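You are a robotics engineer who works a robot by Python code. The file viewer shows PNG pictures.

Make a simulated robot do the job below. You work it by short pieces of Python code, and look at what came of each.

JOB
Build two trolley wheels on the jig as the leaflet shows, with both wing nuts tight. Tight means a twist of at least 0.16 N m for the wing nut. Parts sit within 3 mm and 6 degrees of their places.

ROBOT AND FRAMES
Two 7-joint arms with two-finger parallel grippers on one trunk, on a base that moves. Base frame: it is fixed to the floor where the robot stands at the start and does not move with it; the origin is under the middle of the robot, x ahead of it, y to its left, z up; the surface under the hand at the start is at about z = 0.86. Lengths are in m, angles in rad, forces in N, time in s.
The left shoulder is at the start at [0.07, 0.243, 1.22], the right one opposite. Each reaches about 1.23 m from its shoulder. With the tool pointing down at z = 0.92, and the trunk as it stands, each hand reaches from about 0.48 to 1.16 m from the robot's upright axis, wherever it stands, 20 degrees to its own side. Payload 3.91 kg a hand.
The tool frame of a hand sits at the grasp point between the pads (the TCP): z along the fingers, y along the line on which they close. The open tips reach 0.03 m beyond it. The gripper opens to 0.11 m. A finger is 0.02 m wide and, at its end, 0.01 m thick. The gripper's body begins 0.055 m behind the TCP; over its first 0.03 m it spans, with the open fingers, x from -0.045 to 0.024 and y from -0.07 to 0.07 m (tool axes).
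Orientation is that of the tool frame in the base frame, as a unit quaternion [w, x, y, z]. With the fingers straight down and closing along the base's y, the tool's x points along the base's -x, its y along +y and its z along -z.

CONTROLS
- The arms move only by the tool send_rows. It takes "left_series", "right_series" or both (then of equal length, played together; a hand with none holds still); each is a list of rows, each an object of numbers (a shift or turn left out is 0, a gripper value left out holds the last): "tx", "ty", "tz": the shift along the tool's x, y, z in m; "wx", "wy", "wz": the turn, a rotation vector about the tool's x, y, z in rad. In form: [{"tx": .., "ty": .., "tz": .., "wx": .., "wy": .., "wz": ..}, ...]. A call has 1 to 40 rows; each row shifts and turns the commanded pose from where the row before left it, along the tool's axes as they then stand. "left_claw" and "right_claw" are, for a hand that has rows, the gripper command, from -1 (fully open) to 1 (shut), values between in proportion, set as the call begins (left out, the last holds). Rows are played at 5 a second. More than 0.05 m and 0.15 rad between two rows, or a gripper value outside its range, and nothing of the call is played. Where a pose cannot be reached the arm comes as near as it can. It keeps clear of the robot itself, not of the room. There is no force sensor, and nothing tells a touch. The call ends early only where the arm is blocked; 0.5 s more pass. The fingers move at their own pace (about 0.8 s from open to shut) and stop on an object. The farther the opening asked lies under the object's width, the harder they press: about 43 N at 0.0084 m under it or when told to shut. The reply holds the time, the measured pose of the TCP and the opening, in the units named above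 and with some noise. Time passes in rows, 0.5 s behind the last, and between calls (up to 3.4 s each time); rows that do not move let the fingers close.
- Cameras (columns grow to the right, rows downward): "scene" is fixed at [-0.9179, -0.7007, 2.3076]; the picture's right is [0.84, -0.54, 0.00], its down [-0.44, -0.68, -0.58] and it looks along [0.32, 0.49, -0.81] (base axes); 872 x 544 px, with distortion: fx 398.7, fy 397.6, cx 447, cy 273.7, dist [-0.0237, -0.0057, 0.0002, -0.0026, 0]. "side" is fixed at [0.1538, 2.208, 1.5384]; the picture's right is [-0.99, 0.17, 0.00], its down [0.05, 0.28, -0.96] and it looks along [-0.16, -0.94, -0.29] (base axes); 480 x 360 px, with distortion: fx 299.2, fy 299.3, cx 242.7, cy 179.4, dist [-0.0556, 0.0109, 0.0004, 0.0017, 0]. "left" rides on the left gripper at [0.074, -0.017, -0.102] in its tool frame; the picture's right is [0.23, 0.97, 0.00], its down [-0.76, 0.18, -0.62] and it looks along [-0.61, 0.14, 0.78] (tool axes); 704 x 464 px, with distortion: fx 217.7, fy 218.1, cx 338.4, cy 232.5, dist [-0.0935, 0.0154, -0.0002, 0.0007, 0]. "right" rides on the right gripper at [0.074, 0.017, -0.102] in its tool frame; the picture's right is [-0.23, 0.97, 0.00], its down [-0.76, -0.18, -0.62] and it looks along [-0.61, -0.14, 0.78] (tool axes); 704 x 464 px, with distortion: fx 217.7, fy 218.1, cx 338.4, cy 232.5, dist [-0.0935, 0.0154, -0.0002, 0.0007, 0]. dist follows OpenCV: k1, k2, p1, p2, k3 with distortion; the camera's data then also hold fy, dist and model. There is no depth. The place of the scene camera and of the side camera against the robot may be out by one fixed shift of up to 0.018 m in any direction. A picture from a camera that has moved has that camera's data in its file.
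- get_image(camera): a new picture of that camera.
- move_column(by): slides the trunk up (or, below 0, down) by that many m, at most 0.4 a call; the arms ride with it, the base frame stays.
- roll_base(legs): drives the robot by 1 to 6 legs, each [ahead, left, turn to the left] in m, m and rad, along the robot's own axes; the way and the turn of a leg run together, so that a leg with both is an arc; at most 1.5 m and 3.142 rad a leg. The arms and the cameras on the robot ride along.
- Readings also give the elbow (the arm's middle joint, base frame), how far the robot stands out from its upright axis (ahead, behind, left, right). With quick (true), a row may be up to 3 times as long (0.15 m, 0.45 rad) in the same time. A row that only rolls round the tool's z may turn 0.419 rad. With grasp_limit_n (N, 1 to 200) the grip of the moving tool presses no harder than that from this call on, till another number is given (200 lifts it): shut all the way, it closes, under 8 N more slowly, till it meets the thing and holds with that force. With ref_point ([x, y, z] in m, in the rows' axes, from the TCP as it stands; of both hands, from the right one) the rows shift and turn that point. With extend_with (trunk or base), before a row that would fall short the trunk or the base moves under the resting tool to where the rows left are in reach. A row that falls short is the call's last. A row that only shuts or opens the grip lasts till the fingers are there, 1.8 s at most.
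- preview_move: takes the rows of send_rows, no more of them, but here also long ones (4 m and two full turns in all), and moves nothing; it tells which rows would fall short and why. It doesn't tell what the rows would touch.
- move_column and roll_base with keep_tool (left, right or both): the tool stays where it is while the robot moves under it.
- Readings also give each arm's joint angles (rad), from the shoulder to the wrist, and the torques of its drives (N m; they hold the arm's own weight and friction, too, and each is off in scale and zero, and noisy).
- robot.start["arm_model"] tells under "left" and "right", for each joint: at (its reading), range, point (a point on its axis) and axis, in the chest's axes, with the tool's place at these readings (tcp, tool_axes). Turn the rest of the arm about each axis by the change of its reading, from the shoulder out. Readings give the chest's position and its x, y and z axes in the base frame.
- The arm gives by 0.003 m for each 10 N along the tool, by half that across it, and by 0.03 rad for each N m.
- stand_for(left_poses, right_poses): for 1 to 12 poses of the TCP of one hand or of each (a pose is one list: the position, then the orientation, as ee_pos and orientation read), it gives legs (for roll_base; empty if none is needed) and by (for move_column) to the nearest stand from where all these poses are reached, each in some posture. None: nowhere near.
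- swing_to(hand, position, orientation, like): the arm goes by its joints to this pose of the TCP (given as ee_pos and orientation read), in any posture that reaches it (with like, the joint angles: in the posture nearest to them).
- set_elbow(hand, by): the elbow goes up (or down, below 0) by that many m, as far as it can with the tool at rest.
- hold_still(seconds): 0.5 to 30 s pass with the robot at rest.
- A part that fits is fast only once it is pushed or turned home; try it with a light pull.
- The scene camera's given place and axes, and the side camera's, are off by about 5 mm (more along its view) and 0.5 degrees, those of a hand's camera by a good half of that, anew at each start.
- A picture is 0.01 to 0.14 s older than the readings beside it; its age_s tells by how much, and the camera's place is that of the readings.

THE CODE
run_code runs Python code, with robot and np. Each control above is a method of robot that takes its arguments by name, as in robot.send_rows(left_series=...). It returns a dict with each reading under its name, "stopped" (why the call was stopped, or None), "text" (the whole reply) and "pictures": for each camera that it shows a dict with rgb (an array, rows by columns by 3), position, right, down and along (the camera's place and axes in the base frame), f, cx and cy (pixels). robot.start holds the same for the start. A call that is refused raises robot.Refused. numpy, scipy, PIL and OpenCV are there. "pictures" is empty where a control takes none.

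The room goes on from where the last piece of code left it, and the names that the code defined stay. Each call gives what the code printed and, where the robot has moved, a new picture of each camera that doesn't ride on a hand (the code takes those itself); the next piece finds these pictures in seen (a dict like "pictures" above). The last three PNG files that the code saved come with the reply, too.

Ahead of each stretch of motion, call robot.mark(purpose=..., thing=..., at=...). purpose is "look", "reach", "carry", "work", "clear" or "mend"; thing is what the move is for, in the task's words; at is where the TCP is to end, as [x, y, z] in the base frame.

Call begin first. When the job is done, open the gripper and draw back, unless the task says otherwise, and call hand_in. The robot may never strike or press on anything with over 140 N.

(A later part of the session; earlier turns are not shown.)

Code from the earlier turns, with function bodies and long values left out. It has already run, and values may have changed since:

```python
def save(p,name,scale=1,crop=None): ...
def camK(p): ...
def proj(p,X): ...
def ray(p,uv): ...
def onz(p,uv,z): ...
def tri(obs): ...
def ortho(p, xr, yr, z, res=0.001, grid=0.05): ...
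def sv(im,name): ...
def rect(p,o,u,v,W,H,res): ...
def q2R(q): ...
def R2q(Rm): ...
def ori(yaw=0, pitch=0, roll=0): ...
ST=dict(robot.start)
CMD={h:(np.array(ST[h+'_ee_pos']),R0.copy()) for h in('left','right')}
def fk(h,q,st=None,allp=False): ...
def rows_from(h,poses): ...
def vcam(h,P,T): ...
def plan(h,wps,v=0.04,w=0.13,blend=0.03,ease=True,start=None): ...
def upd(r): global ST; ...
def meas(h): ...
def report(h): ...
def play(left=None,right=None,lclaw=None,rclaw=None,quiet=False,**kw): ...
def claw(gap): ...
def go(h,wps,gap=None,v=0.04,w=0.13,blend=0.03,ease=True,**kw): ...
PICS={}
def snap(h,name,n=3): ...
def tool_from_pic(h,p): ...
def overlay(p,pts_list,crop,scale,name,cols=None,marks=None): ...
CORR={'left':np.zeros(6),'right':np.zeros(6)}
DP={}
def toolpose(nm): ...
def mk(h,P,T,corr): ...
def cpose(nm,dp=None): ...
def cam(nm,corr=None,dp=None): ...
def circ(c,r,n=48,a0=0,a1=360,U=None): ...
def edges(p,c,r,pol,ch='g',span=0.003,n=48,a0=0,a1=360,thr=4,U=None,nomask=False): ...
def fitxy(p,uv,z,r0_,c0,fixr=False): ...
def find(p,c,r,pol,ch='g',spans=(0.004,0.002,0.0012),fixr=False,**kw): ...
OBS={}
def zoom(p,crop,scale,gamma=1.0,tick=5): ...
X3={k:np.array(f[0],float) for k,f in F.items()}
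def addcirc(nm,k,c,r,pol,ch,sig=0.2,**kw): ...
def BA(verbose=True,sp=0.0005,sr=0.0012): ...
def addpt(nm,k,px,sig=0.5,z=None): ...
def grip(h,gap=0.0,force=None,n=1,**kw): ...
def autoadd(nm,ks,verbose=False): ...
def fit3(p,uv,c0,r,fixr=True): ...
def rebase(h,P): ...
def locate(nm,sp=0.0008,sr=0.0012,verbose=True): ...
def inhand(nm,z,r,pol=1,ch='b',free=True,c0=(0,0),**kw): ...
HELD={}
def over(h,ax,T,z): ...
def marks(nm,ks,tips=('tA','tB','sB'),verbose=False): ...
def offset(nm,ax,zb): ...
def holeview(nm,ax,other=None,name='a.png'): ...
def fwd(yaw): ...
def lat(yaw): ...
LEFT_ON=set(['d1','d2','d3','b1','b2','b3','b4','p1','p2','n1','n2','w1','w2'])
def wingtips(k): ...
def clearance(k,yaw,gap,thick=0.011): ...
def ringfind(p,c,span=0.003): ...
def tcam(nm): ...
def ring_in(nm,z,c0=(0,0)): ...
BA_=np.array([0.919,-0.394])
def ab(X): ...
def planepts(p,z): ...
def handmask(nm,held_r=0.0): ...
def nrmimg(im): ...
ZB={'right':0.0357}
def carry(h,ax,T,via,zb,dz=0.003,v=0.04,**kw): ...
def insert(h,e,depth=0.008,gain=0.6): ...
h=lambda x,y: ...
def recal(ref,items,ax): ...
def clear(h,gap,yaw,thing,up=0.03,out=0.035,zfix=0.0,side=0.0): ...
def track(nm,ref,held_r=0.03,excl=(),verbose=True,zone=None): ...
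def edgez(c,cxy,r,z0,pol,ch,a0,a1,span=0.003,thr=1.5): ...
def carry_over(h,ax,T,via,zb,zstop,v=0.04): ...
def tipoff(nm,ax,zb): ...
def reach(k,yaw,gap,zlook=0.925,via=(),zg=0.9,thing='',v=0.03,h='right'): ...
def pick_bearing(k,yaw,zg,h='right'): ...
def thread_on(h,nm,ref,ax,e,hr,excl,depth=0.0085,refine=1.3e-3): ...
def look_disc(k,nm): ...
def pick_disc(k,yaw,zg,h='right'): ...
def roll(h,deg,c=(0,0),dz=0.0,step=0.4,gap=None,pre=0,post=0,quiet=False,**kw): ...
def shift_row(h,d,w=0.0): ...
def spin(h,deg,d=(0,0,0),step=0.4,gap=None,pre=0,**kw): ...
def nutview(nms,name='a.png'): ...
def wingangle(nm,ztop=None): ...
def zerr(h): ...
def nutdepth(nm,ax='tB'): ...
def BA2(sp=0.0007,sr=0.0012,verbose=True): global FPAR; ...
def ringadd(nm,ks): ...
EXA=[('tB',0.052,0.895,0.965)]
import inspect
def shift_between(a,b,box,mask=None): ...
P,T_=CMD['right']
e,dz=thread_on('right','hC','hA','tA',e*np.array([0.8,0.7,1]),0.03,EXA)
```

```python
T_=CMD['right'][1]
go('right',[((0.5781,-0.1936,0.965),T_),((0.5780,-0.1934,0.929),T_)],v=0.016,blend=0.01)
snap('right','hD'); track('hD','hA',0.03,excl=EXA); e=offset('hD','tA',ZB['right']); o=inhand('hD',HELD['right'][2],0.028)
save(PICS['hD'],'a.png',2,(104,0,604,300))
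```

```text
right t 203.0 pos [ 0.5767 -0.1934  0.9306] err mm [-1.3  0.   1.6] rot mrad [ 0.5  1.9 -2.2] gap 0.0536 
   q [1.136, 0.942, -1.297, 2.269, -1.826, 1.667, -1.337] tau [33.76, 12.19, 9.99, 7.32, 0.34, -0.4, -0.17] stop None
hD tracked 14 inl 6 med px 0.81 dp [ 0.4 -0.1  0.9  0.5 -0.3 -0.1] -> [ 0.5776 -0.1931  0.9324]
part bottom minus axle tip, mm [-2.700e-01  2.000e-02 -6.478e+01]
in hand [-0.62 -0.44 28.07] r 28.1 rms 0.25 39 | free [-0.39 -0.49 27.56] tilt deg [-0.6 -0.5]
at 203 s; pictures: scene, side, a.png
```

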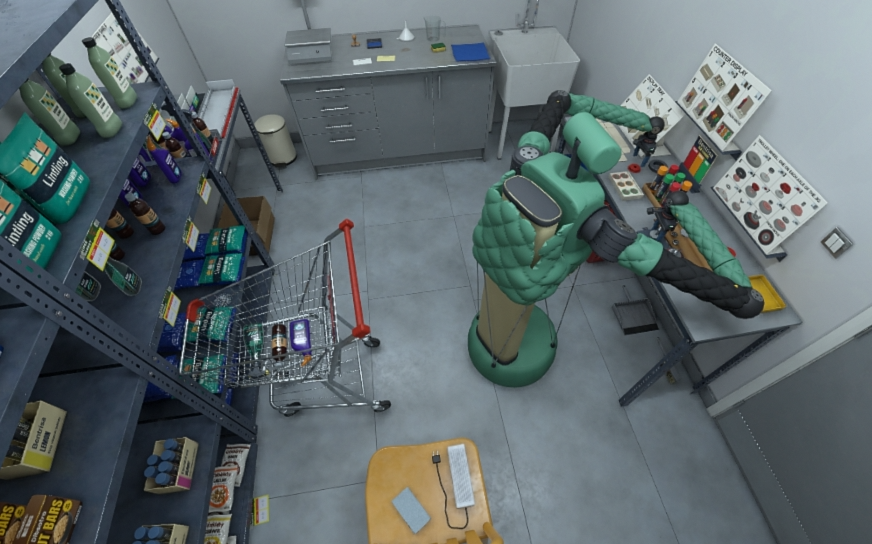

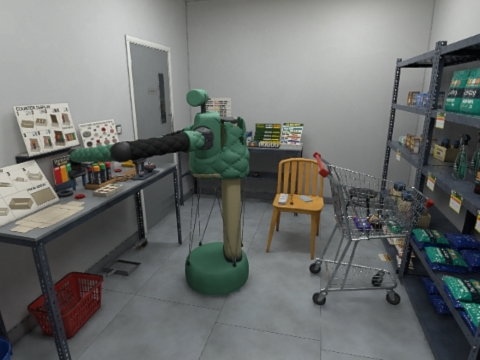

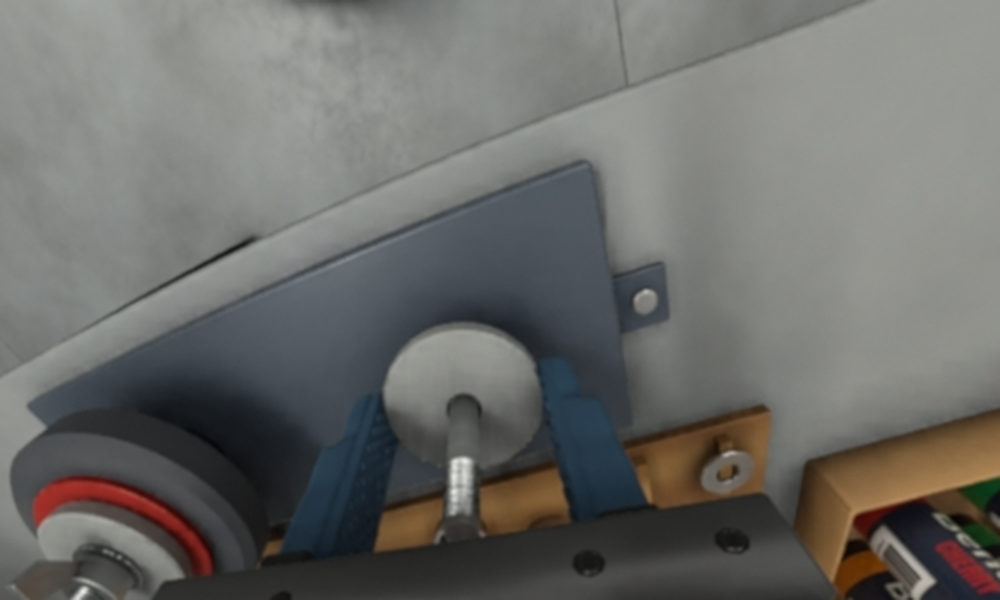

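```python
go('right',[((0.5780,-0.1934,0.9215),T_)],v=0.006)
snap('right','hE'); track('hE','hA',0.03,excl=EXA); e=offset('hE','tA',ZB['right']); o=inhand('hE',HELD['right'][2],0.028)
print(LEFT_ON)
for k in('b1','b2'):
    print(k,[(y,round(clearance(k,y,0.042)[0]*1e3,1),clearance(k,y,0.042)[1]) for y in range(-110,31,10)])
```

```text
right t 203.9 pos [ 0.5769 -0.1928  0.922 ] err mm [-1.1  0.6  0.5] rot mrad [-4.4 -0.9 -2.2] gap 0.0536 
   q [1.126, 0.941, -1.304, 2.264, -1.841, 1.66, -1.339] tau [34.14, 11.22, 9.89, 8.02, 0.45, -0.69, -0.21] stop None
hE tracked 14 inl 6 med px 0.68 dp [-0.  -0.1  0.3  0.9 -0.7 -0.5] -> [ 0.5777 -0.1927  0.9233]
part bottom minus axle tip, mm [ -0.19   0.28 -73.84]
in hand [-0.58 -0.34 28.07] r 28.06 rms 0.28 48 | free [-0.77 -0.48 28.48] tilt deg [-1.1  0.7]
{'d1', 'b1', 'b2', 'p2', 'w2', 'n2'}
b1 [(-110, np.float64(4.6), 'd1'), (-100, np.float64(3.4), 'd1'), (-90, np.float64(3.3), 'd1'), (-80, np.float64(5.3), 'd1'), (-70, np.float64(3.6), 'b2'), (-60, np.float64(2.6), 'b2'), (-50, np.float64(3.9), 'b2'), (-40, np.float64(4.0), 'b2'), (-30, np.float64(2.7), 'b2'), (-20, np.float64(3.3), 'b2'), (-10, np.float64(4.9), 'p2'), (0, np.float64(8.5), 'p2'), (10, np.float64(13.6), 'p2'), (20, np.float64(11.6), 'd1'), (30, np.float64(7.3), 'd1')]
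b2 [(-110, np.float64(21.5), 'b1'), (-100, np.float64(17.1), 'b1'), (-90, np.float64(11.8), 'b1'), (-80, np.float64(6.9), 'b1'), (-70, np.float64(3.6), 'b1'), (-60, np.float64(2.6), 'b1'), (-50, np.float64(3.9), 'b1'), (-40, np.float64(4.0), 'b1'), (-30, np.float64(2.7), 'b1'), (-20, np.float64(3.3), 'b1'), (-10, np.float64(6.5), 'b1'), (0, np.float64(11.2), 'b1'), (10, np.float64(16.6), 'b1'), (20, np.float64(21.1), 'b1'), (30, np.float64(24.9), 'b1')]
at 204 s; pictures: scene, side
```

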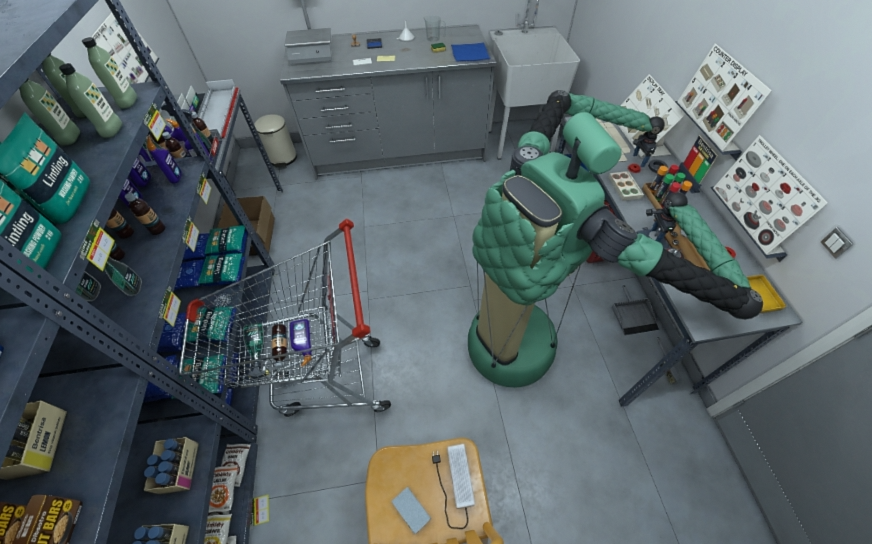

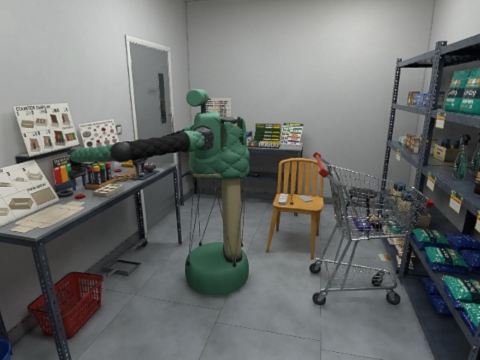

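```python
clear('right',0.072,-30,'lower disc of the second wheel',up=0.03,out=0.035,zfix=0.001)
reach('b2',0,0.042,thing='lower bearing of the second wheel',zg=0.9005)
snap('right','b2a'); c=cam('b2a'); o=ringfind(c,X3['b2']); print(o['c'],o['c']-X3['b2'],o['r'],o['rms'],o['n'])
overlay(c,[o['uv']],(104,0,604,300),2,'a.png');
```

```text
right t 205.7 pos [ 0.6098 -0.2097  0.9542] err mm [1.5 1.2 1.7] rot mrad [-3.3  3.  -0.3] gap 0.0722 
   q [1.169, 0.949, -1.267, 2.211, -1.78, 1.684, -1.401] tau [36.85, 15.0, 11.6, 6.04, -0.01, -0.03, -0.08] stop None
right t 207.4 pos [ 0.6543 -0.2652  0.9254] err mm [2.2 1.1 0.4] rot mrad [-2.  6. -4.] gap 0.042 
   q [1.161, 1.009, -1.29, 2.101, -1.796, 1.618, -2.08] tau [37.32, 16.07, 12.29, 5.34, -0.12, -0.14, -0.06] stop None
[ 0.65271358 -0.26565172  0.87482357] [0.00060937 0.00063457 0.        ] 0.01215319786458633 5.1659059822629694e-05 48
at 207 s; pictures: scene, side, a.png
```

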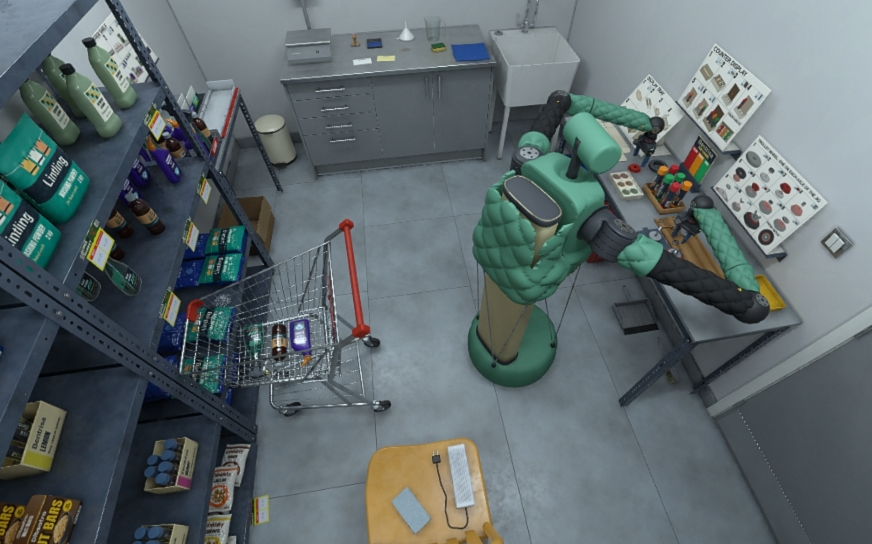

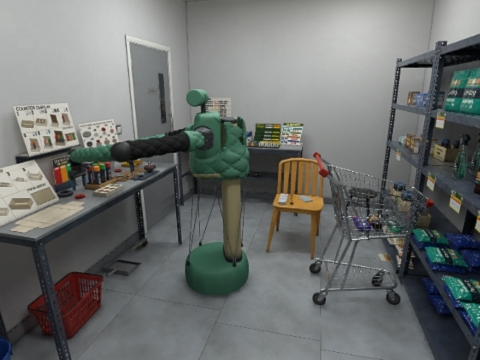

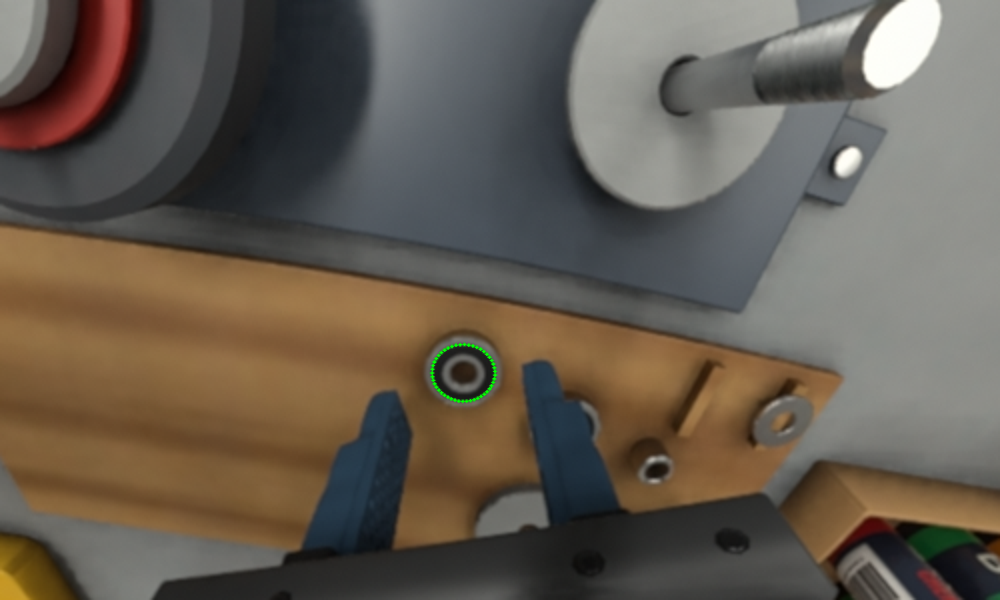

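```python
pick_bearing('b2',0,0.9005)
T_=ori(-30); robot.mark(purpose='carry',thing='lower bearing of the second wheel',at=[0.578,-0.193,0.931])
P=CMD['right'][0]
carry('right','tA',T_,[(P+[0,0,0.035],ori(0)),((0.632,-0.244,1.018),ori(-15))],ZB['right'])
snap('right','b2d'); track('b2d','hA',0.018,excl=EXA+[('tA',0.03,0.885,0.896)]); e=offset('b2d','tA',ZB['right']); o=ring_in('b2d',HELD['right'][2]); print(HELD,ZB)
holeview('b2d','tA')
```

```text
right t 208.4 pos [ 0.652  -0.2663  0.9014] err mm [-0.1 -0.   0.9] rot mrad [-2.  6. -4.] gap 0.042 
   q [1.14, 1.009, -1.318, 2.091, -1.829, 1.581, -2.082] tau [37.32, 16.56, 12.37, 6.01, -0.16, -0.12, -0.09] stop None
ring in hand [-1.07 -0.51 27.1 ] r 12.25 rms 0.05 48 | free [-0.43 -0.34 26.02] tilt [0.3 0.4]
right t 209.8 pos [ 0.6521 -0.2662  0.9017] err mm [-0.   0.1  1.2] rot mrad [-2.  6. -4.] gap 0.0271 
   q [1.14, 1.009, -1.318, 2.093, -1.829, 1.581, -2.084] tau [37.09, 17.11, 11.92, 6.19, -0.06, -0.13, -0.03] stop None
ring in hand [-1.28 -0.34 27.27] r 12.25 rms 0.06 48 | free [-0.8  -0.27 26.53] tilt [-0.2  0.2]
right t 212.1 pos [ 0.5766 -0.1915  1.    ] err mm [-0.5  1.3 -1.9] rot mrad [ 4.4  0.9 -2.2] gap 0.0271 
   q [1.216, 0.937, -1.223, 2.29, -1.698, 1.742, -1.311] tau [36.19, 12.56, 10.89, 3.81, -0.13, -0.03, -0.1] stop None
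b2d tracked 13 inl 12 med px 0.19 dp [-0.1 -0.1 -0.3  0.3 -0.1 -1.6] -> [ 0.5768 -0.1916  1.0006]
part bottom minus axle tip, mm [-0.33  1.45  1.72]
ring in hand [-1.28 -0.34 27.27] r 12.23 rms 0.05 48 | free [-0.79 -0.24 26.53] tilt [0.1 0.3]
{'right': array([-0.00128343, -0.00033685,  0.02726512])} {'right': np.float64(0.0372651247236424)}
at 212 s; pictures: scene, side, a.png
```

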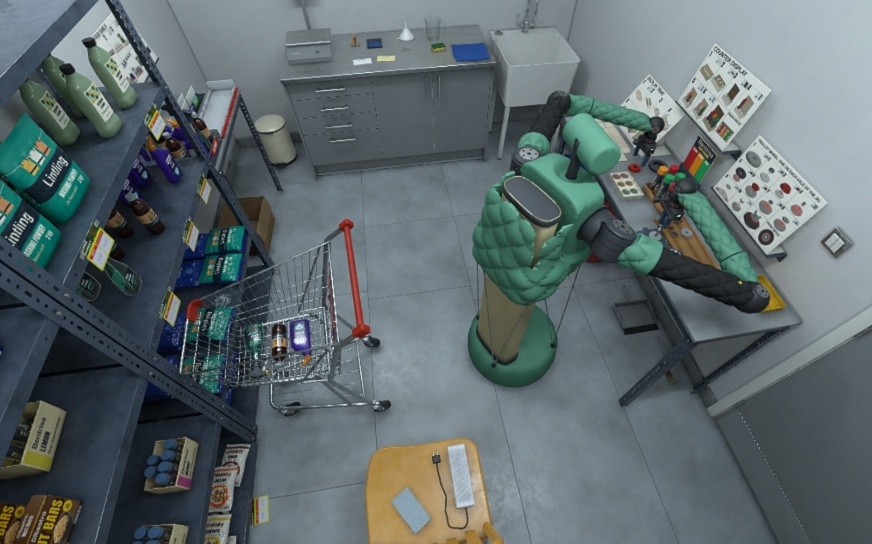

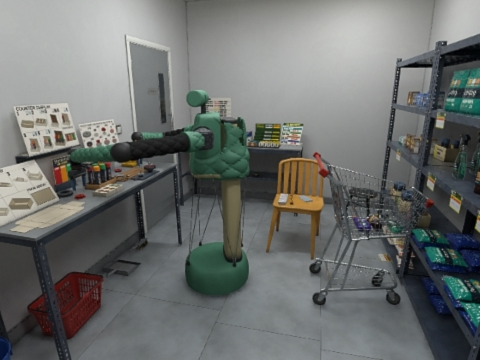

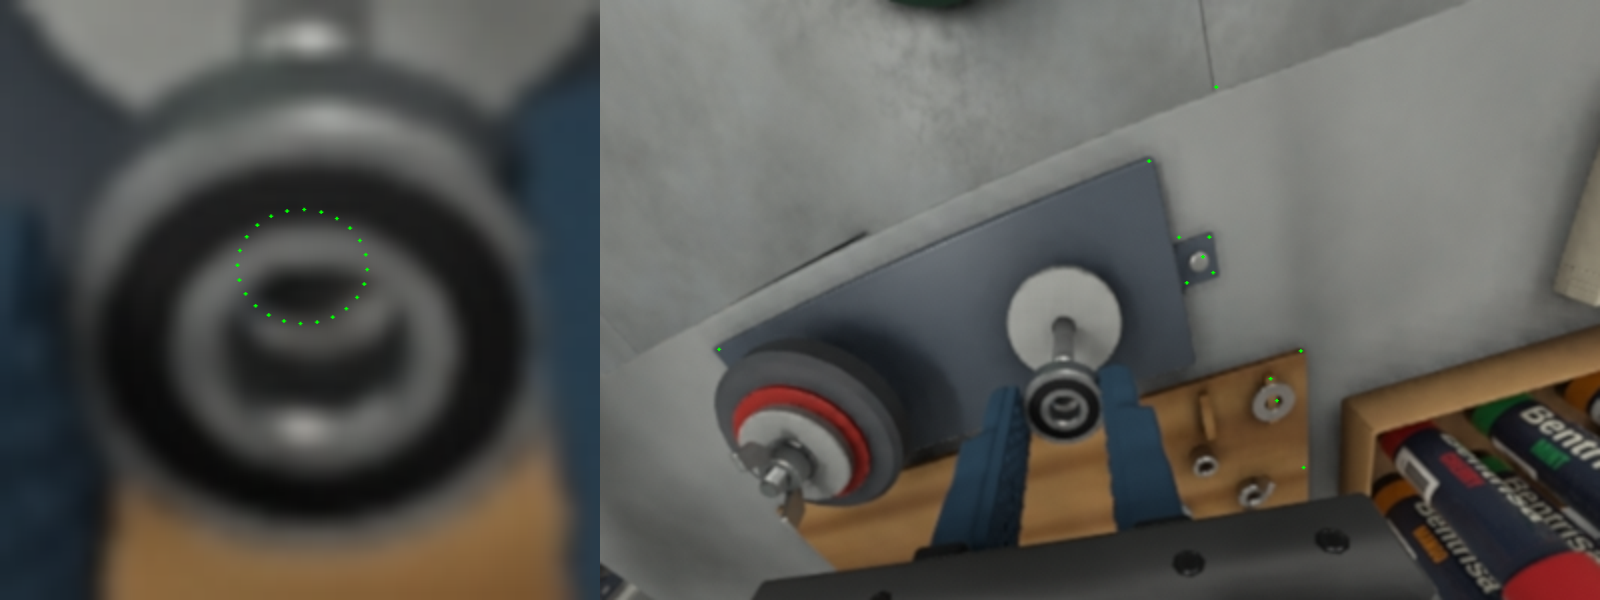

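```python
HELD['right']=np.array([-0.00105,-0.0003,0.0269]); ZB['right']=0.0369
e=offset('b2d','tA',ZB['right'])
XA=EXA+[('tA',0.03,0.885,0.896)]
e,dz=thread_on('right','b2e','hA','tA',e,0.018,XA,depth=0.008); print(dz); o=ring_in('b2e',HELD['right'][2])
holeview('b2e','tA')
```

```text
part bottom minus axle tip, mm [-0.52  1.6   2.09]
b2ex tracked 13 inl 12 med px 0.22 dp [-0.3  0.5 -0.4  0.5 -0.   0.1] -> [ 0.5776 -0.1921  1.0008]
part bottom minus axle tip, mm [0.29 1.07 2.26]
right t 213.5 pos [ 0.5776 -0.1946  0.9937] err mm [ 0.3  0.2 -0.2] rot mrad [ 4.4  0.9 -2.2] gap 0.0271 
   q [1.225, 0.946, -1.244, 2.288, -1.702, 1.726, -1.318] tau [35.49, 11.79, 11.49, 2.87, -0.15, -0.18, -0.07] stop None
b2e tracked 13 inl 11 med px 0.18 dp [-0.5  0.7 -0.3  0.1  0.2 -0.6] -> [ 0.5776 -0.1937  0.9934]
part bottom minus axle tip, mm [ 0.19 -0.51 -5.06]
-0.0001651247236422737
ring in hand [-1.07 -0.28 26.9 ] r 12.19 rms 0.04 48 | free [-0.92 -0.26 26.73] tilt [-0.1  0.2]
at 213 s; pictures: scene, side, a.png
```

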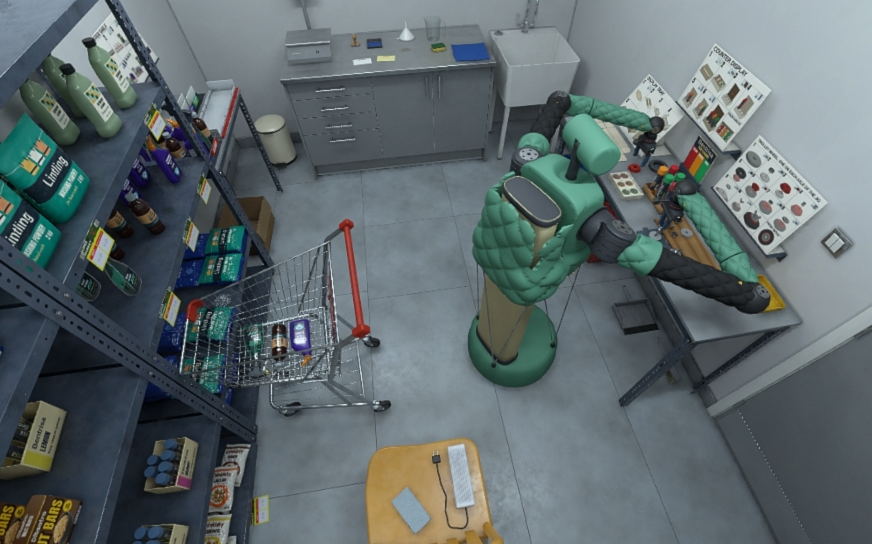

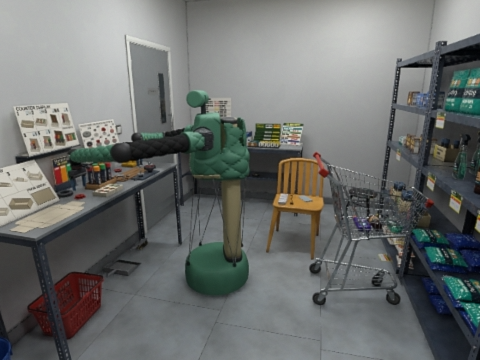

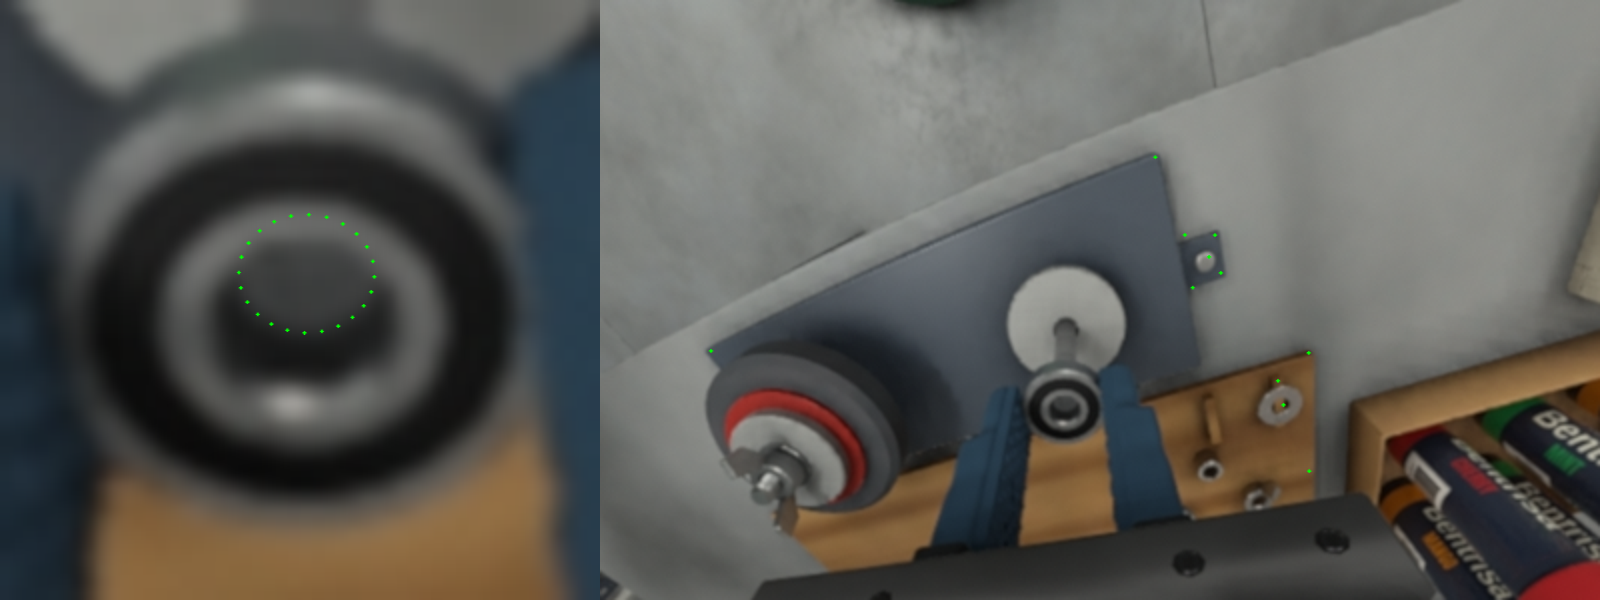

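```python
def slide(h,ax,zend,v=0.016,bias=(0.0003,-0.0005)):
    P,T=CMD[h]; H=over(h,ax,T,zend); H[:2]+=bias
    mid=np.r_[(P[:2]+H[:2])/2,max(P[2]-0.02,zend+0.008)]
    poses=plan(h,[(mid,T),(H+[0,0,0.005],T)],v=v,blend=0.008)+[(H+[0,0,0.002],T),(H,T)]
    return play(**{h:poses})
slide('right','tA',0.9303)
snap('right','b2f'); track('b2f','hA',0.018,excl=XA); e=offset('b2f','tA',ZB['right']); o=ring_in('b2f',HELD['right'][2]); print('bottom z',X3['tA'][2]+e[2])
save(PICS['b2f'],'a.png',2,(104,0,604,300))
```

```text
right t 215.3 pos [ 0.578  -0.194   0.9306] err mm [ 0.4 -0.5  0.3] rot mrad [ 4.4  0.9 -2.2] gap 0.0271 
   q [1.147, 0.946, -1.293, 2.272, -1.812, 1.665, -1.337] tau [35.97, 13.76, 11.04, 6.02, -0.06, -0.1, -0.12] stop None
b2f tracked 14 inl 8 med px 0.54 dp [-0.4  0.2  0.7  0.   0.3 -0.5] -> [ 0.5773 -0.1934  0.9321]
part bottom minus axle tip, mm [ -0.1   -0.17 -66.38]
ring in hand [-1.11 -0.28 26.9 ] r 12.24 rms 0.06 37 | free [-0.58 -0.19 26.15] tilt [0.3 0.2]
bottom z 0.8952163959723709
at 215 s; pictures: scene, side, a.png
```

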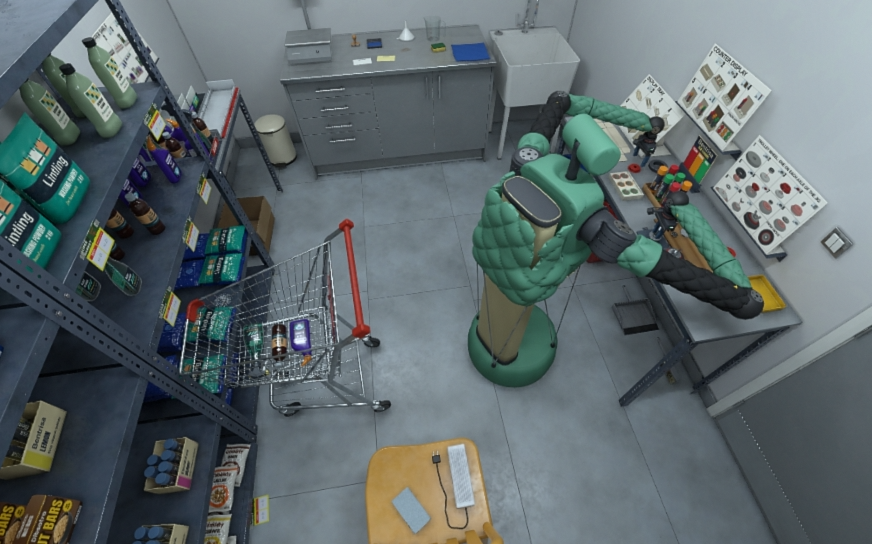

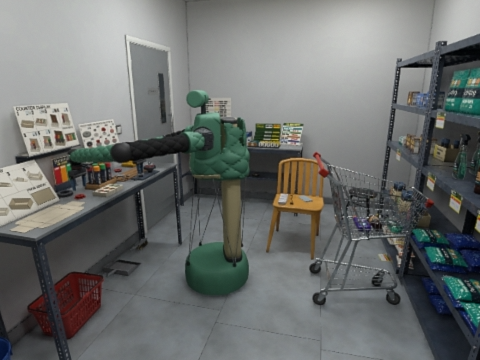

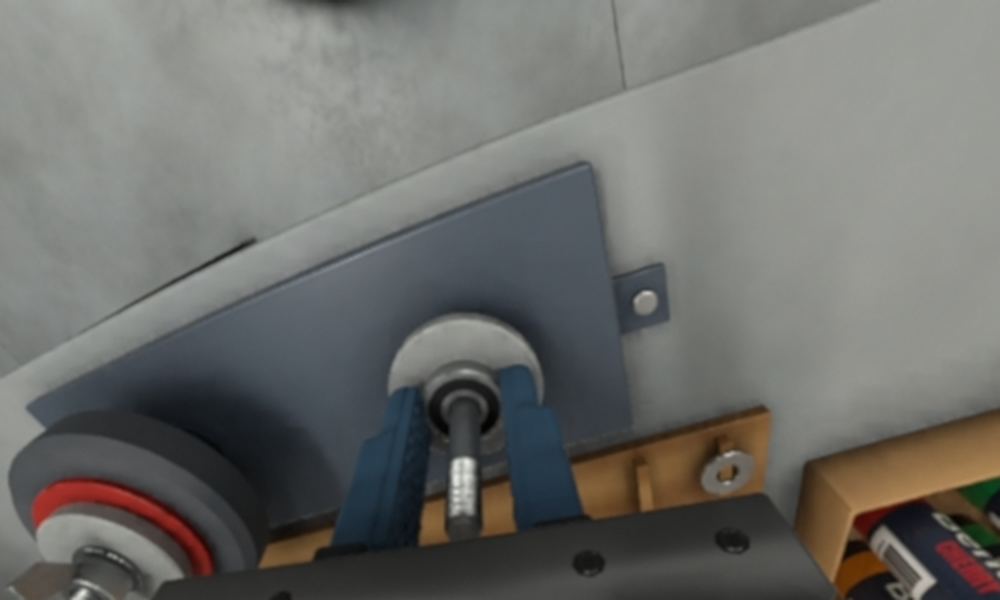

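```python
for k in('uA','uB','l1','l2','yB','p2','tA','tB'): print(k,np.round(X3[k],4),np.round(ab(X3[k]),3))
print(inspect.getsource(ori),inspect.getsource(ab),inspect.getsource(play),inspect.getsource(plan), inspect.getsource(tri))
for n in('u1','u2','u3','y1','y2','v1','v2','r0'):
    try: P,T=toolpose(n); print(n,np.round(P,3),np.round(np.degrees(np.arctan2(-T[1,0],-T[0,0])),1),np.round(T[:,2],2))
    except Exception as ex: print(n,ex)
sv(np.vstack([np.hstack([PICS['u1']['rgb'],PICS['y1']['rgb']]),np.hstack([PICS['v1']['rgb'],PICS['leaf']['rgb']])]),'a.png')
print([(y,round(clearance('p2',y,0.027)[0]*1e3,1),clearance('p2',y,0.027)[1]) for y in range(-80,11,10)])
```

```text
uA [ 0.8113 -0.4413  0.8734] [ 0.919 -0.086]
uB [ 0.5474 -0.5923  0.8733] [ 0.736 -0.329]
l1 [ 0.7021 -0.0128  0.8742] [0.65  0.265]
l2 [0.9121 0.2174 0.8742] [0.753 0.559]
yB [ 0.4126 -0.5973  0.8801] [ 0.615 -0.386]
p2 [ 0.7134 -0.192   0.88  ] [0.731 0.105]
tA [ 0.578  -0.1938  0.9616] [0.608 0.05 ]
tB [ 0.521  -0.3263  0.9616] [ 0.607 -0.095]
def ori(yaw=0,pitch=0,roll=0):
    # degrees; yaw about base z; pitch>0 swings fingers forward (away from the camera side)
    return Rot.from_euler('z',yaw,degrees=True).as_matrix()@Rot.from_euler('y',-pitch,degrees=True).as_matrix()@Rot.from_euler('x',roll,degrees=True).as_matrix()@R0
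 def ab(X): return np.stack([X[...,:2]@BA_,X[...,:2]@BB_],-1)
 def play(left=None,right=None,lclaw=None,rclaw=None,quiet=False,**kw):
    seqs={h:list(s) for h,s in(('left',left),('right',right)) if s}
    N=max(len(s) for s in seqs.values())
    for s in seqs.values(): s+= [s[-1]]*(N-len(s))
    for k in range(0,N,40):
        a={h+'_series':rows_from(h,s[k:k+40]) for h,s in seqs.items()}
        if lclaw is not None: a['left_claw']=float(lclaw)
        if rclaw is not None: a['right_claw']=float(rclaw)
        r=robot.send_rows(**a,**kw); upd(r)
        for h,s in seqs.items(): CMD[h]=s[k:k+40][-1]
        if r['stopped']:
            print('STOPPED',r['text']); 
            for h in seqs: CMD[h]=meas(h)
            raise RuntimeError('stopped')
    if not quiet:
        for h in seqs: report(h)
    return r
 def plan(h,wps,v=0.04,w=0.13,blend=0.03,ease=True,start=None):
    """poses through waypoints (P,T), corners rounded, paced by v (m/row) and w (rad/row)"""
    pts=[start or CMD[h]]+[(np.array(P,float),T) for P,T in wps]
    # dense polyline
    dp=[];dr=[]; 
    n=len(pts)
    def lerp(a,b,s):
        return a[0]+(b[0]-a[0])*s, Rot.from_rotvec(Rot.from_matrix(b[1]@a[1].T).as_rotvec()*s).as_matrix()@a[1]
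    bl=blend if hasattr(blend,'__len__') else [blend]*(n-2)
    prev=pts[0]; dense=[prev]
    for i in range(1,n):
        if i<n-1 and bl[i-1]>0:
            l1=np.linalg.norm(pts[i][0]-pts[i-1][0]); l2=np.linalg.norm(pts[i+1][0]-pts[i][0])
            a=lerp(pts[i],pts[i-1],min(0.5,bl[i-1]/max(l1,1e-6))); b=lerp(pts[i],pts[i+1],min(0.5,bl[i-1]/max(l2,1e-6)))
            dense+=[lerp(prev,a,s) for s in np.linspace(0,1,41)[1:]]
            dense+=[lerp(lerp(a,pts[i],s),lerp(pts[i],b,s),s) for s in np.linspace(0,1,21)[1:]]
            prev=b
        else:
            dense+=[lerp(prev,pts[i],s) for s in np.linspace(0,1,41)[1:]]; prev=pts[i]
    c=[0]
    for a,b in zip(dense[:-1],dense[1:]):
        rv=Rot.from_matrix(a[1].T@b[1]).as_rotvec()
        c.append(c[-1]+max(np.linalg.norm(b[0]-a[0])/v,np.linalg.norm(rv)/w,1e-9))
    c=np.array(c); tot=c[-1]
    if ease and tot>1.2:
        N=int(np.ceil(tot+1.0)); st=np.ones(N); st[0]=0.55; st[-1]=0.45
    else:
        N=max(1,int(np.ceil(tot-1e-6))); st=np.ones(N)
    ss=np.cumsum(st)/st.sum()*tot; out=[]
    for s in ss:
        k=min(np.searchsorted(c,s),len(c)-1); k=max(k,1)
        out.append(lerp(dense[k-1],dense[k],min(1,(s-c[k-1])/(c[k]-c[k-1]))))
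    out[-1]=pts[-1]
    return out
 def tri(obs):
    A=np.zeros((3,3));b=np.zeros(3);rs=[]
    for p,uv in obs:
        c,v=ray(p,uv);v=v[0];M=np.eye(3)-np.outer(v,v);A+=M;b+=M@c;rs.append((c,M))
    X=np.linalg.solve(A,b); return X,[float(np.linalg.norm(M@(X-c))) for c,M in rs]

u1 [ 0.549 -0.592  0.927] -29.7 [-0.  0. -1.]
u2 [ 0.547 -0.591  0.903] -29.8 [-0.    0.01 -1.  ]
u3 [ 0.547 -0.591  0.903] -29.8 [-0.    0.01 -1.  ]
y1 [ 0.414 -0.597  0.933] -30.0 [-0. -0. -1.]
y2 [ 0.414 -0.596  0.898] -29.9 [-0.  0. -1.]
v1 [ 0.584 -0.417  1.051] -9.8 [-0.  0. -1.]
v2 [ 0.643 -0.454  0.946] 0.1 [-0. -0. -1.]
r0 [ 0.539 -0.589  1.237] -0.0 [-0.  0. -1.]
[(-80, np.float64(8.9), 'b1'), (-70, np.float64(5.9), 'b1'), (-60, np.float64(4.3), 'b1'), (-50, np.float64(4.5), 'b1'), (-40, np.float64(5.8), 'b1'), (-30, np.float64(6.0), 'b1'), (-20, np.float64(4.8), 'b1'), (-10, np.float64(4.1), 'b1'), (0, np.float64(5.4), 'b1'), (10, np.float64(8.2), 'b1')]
at 215 s; pictures: a.png
```

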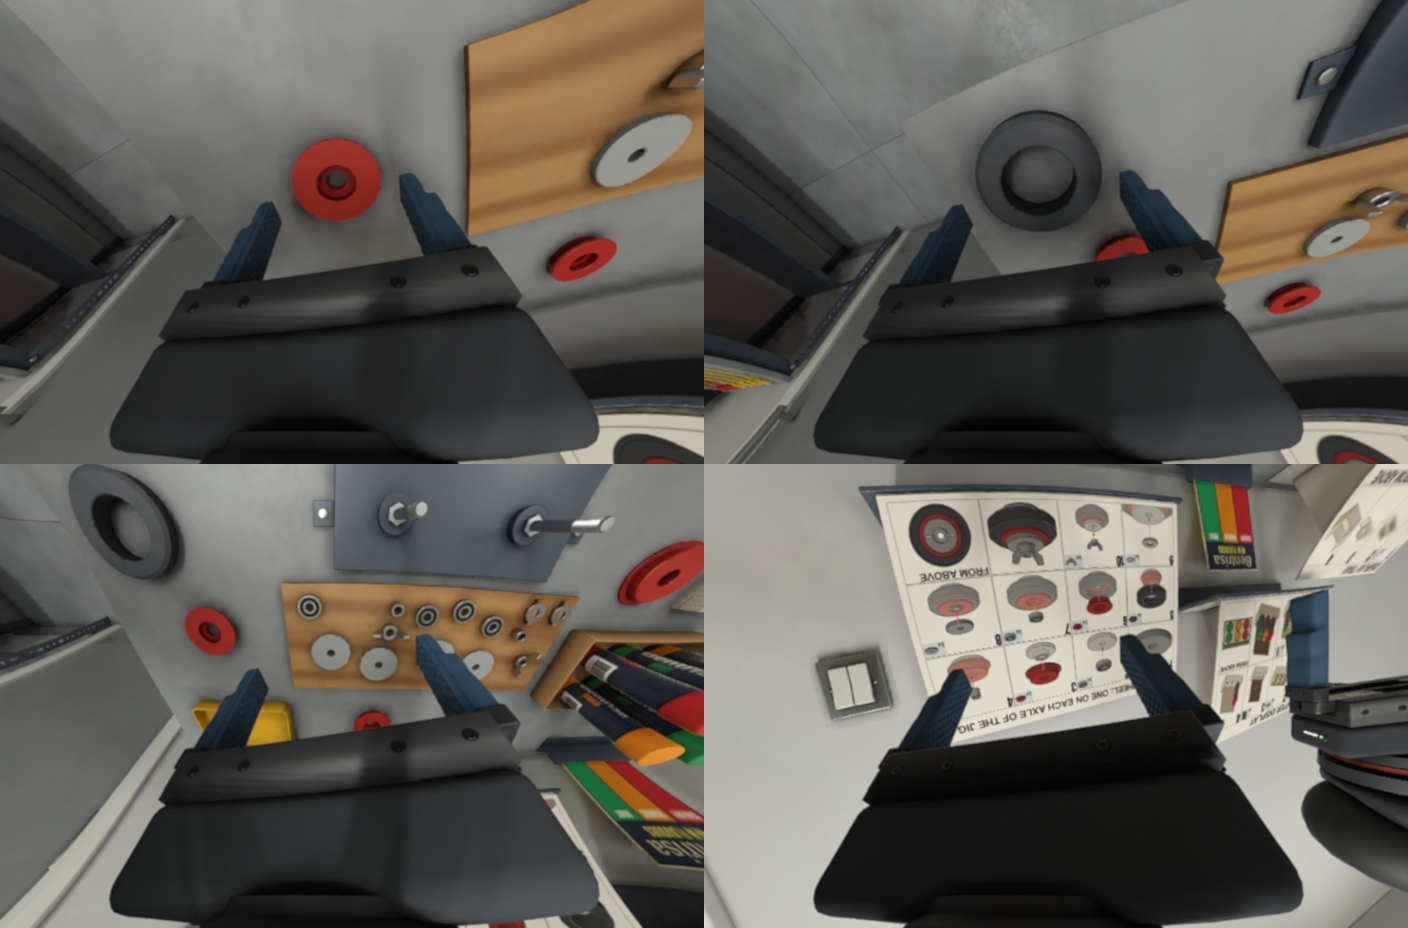

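```python
clear('right',0.06,-30,'lower bearing of the second wheel',up=0.03,out=0.035,zfix=0.001)
TU=ori(-23,20)
H=np.array([*(X3['uA'][:2]-0.045*BA_),0.94])
robot.mark(purpose='reach',thing='upper hub half of the second wheel',at=[0.802,-0.437,0.902])
go('right',[((0.69,-0.30,0.985),ori(-27,5)),(H+np.r_[-0.015*BA_,0.025],TU),(H,TU)],gap=0.088,v=0.04,blend=[0.05,0.02])
snap('right','uA1'); snap('left','L2')
sv(np.hstack([PICS['uA1']['rgb'],PICS['L2']['rgb']]),'a.png')
```

```text
right t 216.8 pos [ 0.608  -0.2108  0.9612] err mm [ 0.1  0.2 -0.1] rot mrad [ 6.8  2.3 -0.3] gap 0.06 
   q [1.187, 0.956, -1.257, 2.218, -1.752, 1.689, -1.401] tau [37.2, 14.14, 11.45, 5.19, -0.06, -0.03, -0.05] stop None
right t 219.2 pos [ 0.7717 -0.4212  0.9383] err mm [ 1.7  2.4 -1.7] rot mrad [3.9 3.5 1. ] gap 0.0882 
   q [1.182, 1.129, -1.271, 1.927, -2.07, 1.438, -1.944] tau [36.85, 19.44, 13.07, 3.89, -0.31, -0.29, 0.01] stop None
at 219 s; pictures: scene, side, a.png
```

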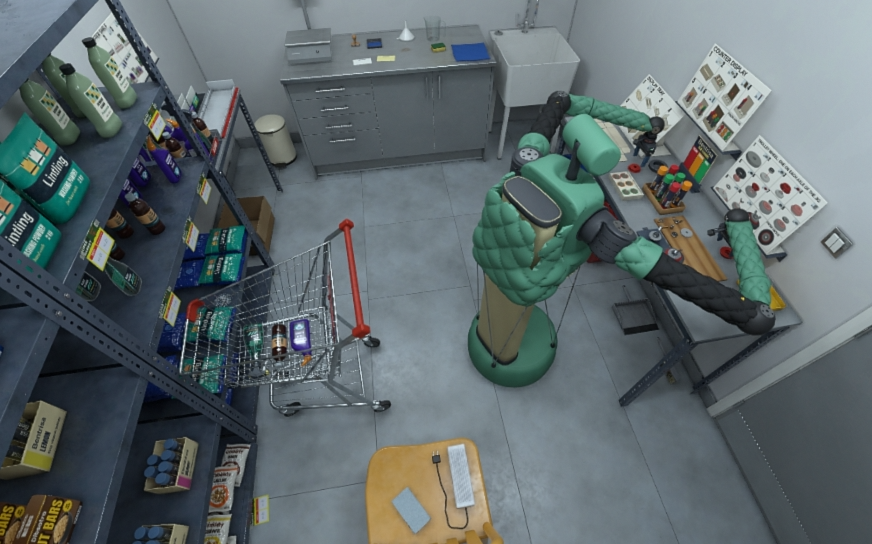

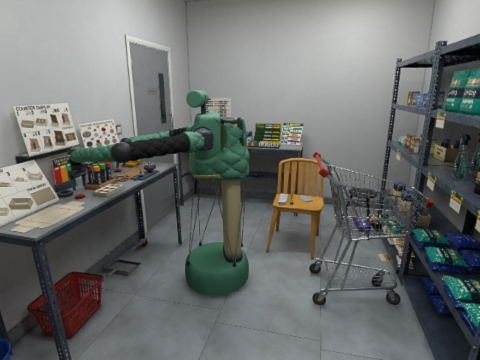

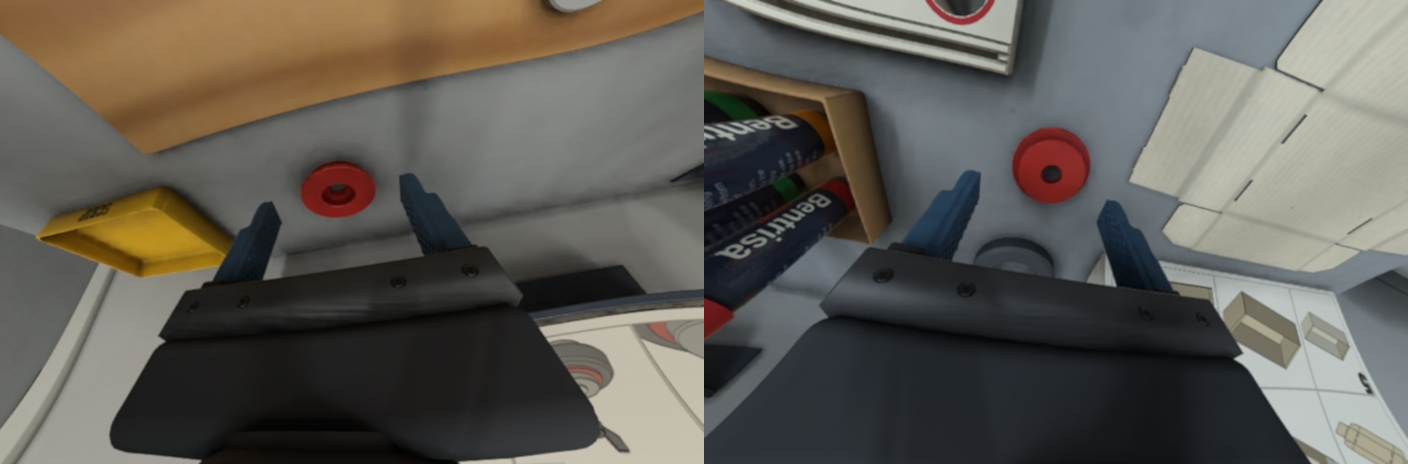

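```python
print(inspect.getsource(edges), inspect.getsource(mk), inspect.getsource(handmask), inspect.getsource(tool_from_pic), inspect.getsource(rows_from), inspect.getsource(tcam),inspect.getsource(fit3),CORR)
print([k for k in OBS if k[0].startswith('m') or k[0].startswith('L') or k[0].startswith('u') or k[0].startswith('y')or k[0].startswith('p1')])
print(meas('left')[0],toolpose('L2')[0],toolpose('L1')[0],CMD['left'][0],ST['left_joint_angles'] if 'left_joint_angles' in ST else list(ST))
sv(np.hstack([zoom(PICS['L2'],(290,110,410,220),7,0.8),zoom(PICS['m1'],(275,110,395,220),7,0.8)]),'a.png')
sv(np.vstack([np.hstack([PICS[n]['rgb'][60:300,180:500] for n in ('m2','m3','m4')]),np.hstack([PICS[n]['rgb'][60:300,180:500] for n in ('m5','m6','m7')])]),'b.png')
```

```text
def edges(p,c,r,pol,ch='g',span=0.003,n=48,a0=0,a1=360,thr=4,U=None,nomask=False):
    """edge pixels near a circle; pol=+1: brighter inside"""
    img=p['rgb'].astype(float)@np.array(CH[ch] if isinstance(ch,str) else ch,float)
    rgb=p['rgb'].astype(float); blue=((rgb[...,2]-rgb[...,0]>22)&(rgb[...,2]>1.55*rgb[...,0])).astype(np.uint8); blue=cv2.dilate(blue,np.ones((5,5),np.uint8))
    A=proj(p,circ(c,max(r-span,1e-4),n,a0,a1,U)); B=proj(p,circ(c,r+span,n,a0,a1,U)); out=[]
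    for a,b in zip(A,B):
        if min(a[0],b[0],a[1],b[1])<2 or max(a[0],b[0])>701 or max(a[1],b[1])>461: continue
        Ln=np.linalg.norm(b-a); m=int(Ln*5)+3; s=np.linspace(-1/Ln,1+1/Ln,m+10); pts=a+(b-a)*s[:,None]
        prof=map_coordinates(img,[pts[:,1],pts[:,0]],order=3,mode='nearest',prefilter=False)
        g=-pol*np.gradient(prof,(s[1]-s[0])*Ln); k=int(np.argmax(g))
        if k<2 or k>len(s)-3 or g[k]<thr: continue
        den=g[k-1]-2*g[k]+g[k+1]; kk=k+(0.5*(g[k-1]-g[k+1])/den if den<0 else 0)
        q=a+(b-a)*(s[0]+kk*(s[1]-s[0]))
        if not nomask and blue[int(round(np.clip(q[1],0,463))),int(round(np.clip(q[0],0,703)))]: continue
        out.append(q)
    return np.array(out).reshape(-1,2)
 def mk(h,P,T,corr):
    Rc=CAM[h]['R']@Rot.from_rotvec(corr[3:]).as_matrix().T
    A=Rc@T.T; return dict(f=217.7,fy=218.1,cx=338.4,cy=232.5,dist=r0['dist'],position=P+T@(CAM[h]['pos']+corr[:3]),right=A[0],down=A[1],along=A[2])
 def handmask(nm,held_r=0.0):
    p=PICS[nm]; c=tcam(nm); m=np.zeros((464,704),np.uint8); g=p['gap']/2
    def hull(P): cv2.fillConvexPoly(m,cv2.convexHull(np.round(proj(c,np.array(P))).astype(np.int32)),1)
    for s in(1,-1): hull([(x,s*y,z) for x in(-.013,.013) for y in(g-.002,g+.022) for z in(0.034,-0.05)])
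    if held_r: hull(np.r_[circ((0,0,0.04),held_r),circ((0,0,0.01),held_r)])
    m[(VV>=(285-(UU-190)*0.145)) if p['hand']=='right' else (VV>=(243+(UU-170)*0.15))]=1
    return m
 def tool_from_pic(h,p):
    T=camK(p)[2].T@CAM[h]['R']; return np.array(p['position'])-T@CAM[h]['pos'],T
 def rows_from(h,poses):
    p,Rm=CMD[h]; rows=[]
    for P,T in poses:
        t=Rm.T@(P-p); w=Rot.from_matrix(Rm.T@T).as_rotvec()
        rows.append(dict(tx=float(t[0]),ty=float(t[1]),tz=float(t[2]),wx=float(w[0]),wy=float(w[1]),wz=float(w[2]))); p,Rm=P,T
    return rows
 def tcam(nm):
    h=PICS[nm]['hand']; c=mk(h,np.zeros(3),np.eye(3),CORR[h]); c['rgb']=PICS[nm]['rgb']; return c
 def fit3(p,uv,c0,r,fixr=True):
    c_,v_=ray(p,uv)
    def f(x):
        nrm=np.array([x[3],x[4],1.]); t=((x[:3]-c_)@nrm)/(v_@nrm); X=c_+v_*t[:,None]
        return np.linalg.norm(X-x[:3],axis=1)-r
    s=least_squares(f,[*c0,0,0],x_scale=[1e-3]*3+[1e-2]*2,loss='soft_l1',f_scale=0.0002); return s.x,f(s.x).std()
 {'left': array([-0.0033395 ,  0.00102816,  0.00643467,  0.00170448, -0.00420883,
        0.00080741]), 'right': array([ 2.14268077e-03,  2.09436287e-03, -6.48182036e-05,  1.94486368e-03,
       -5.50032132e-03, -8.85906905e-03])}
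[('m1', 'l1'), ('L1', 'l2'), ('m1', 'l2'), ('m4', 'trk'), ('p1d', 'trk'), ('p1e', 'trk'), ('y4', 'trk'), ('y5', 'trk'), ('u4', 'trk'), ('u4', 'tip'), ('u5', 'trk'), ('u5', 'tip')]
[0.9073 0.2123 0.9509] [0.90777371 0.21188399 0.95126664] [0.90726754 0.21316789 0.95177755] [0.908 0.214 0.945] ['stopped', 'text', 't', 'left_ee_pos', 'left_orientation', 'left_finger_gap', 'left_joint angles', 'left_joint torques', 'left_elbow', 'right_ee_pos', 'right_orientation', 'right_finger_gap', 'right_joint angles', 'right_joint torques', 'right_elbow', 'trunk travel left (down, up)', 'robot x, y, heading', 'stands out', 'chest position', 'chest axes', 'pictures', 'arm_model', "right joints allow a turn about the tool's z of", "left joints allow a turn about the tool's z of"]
at 219 s; pictures: a.png, b.png
```

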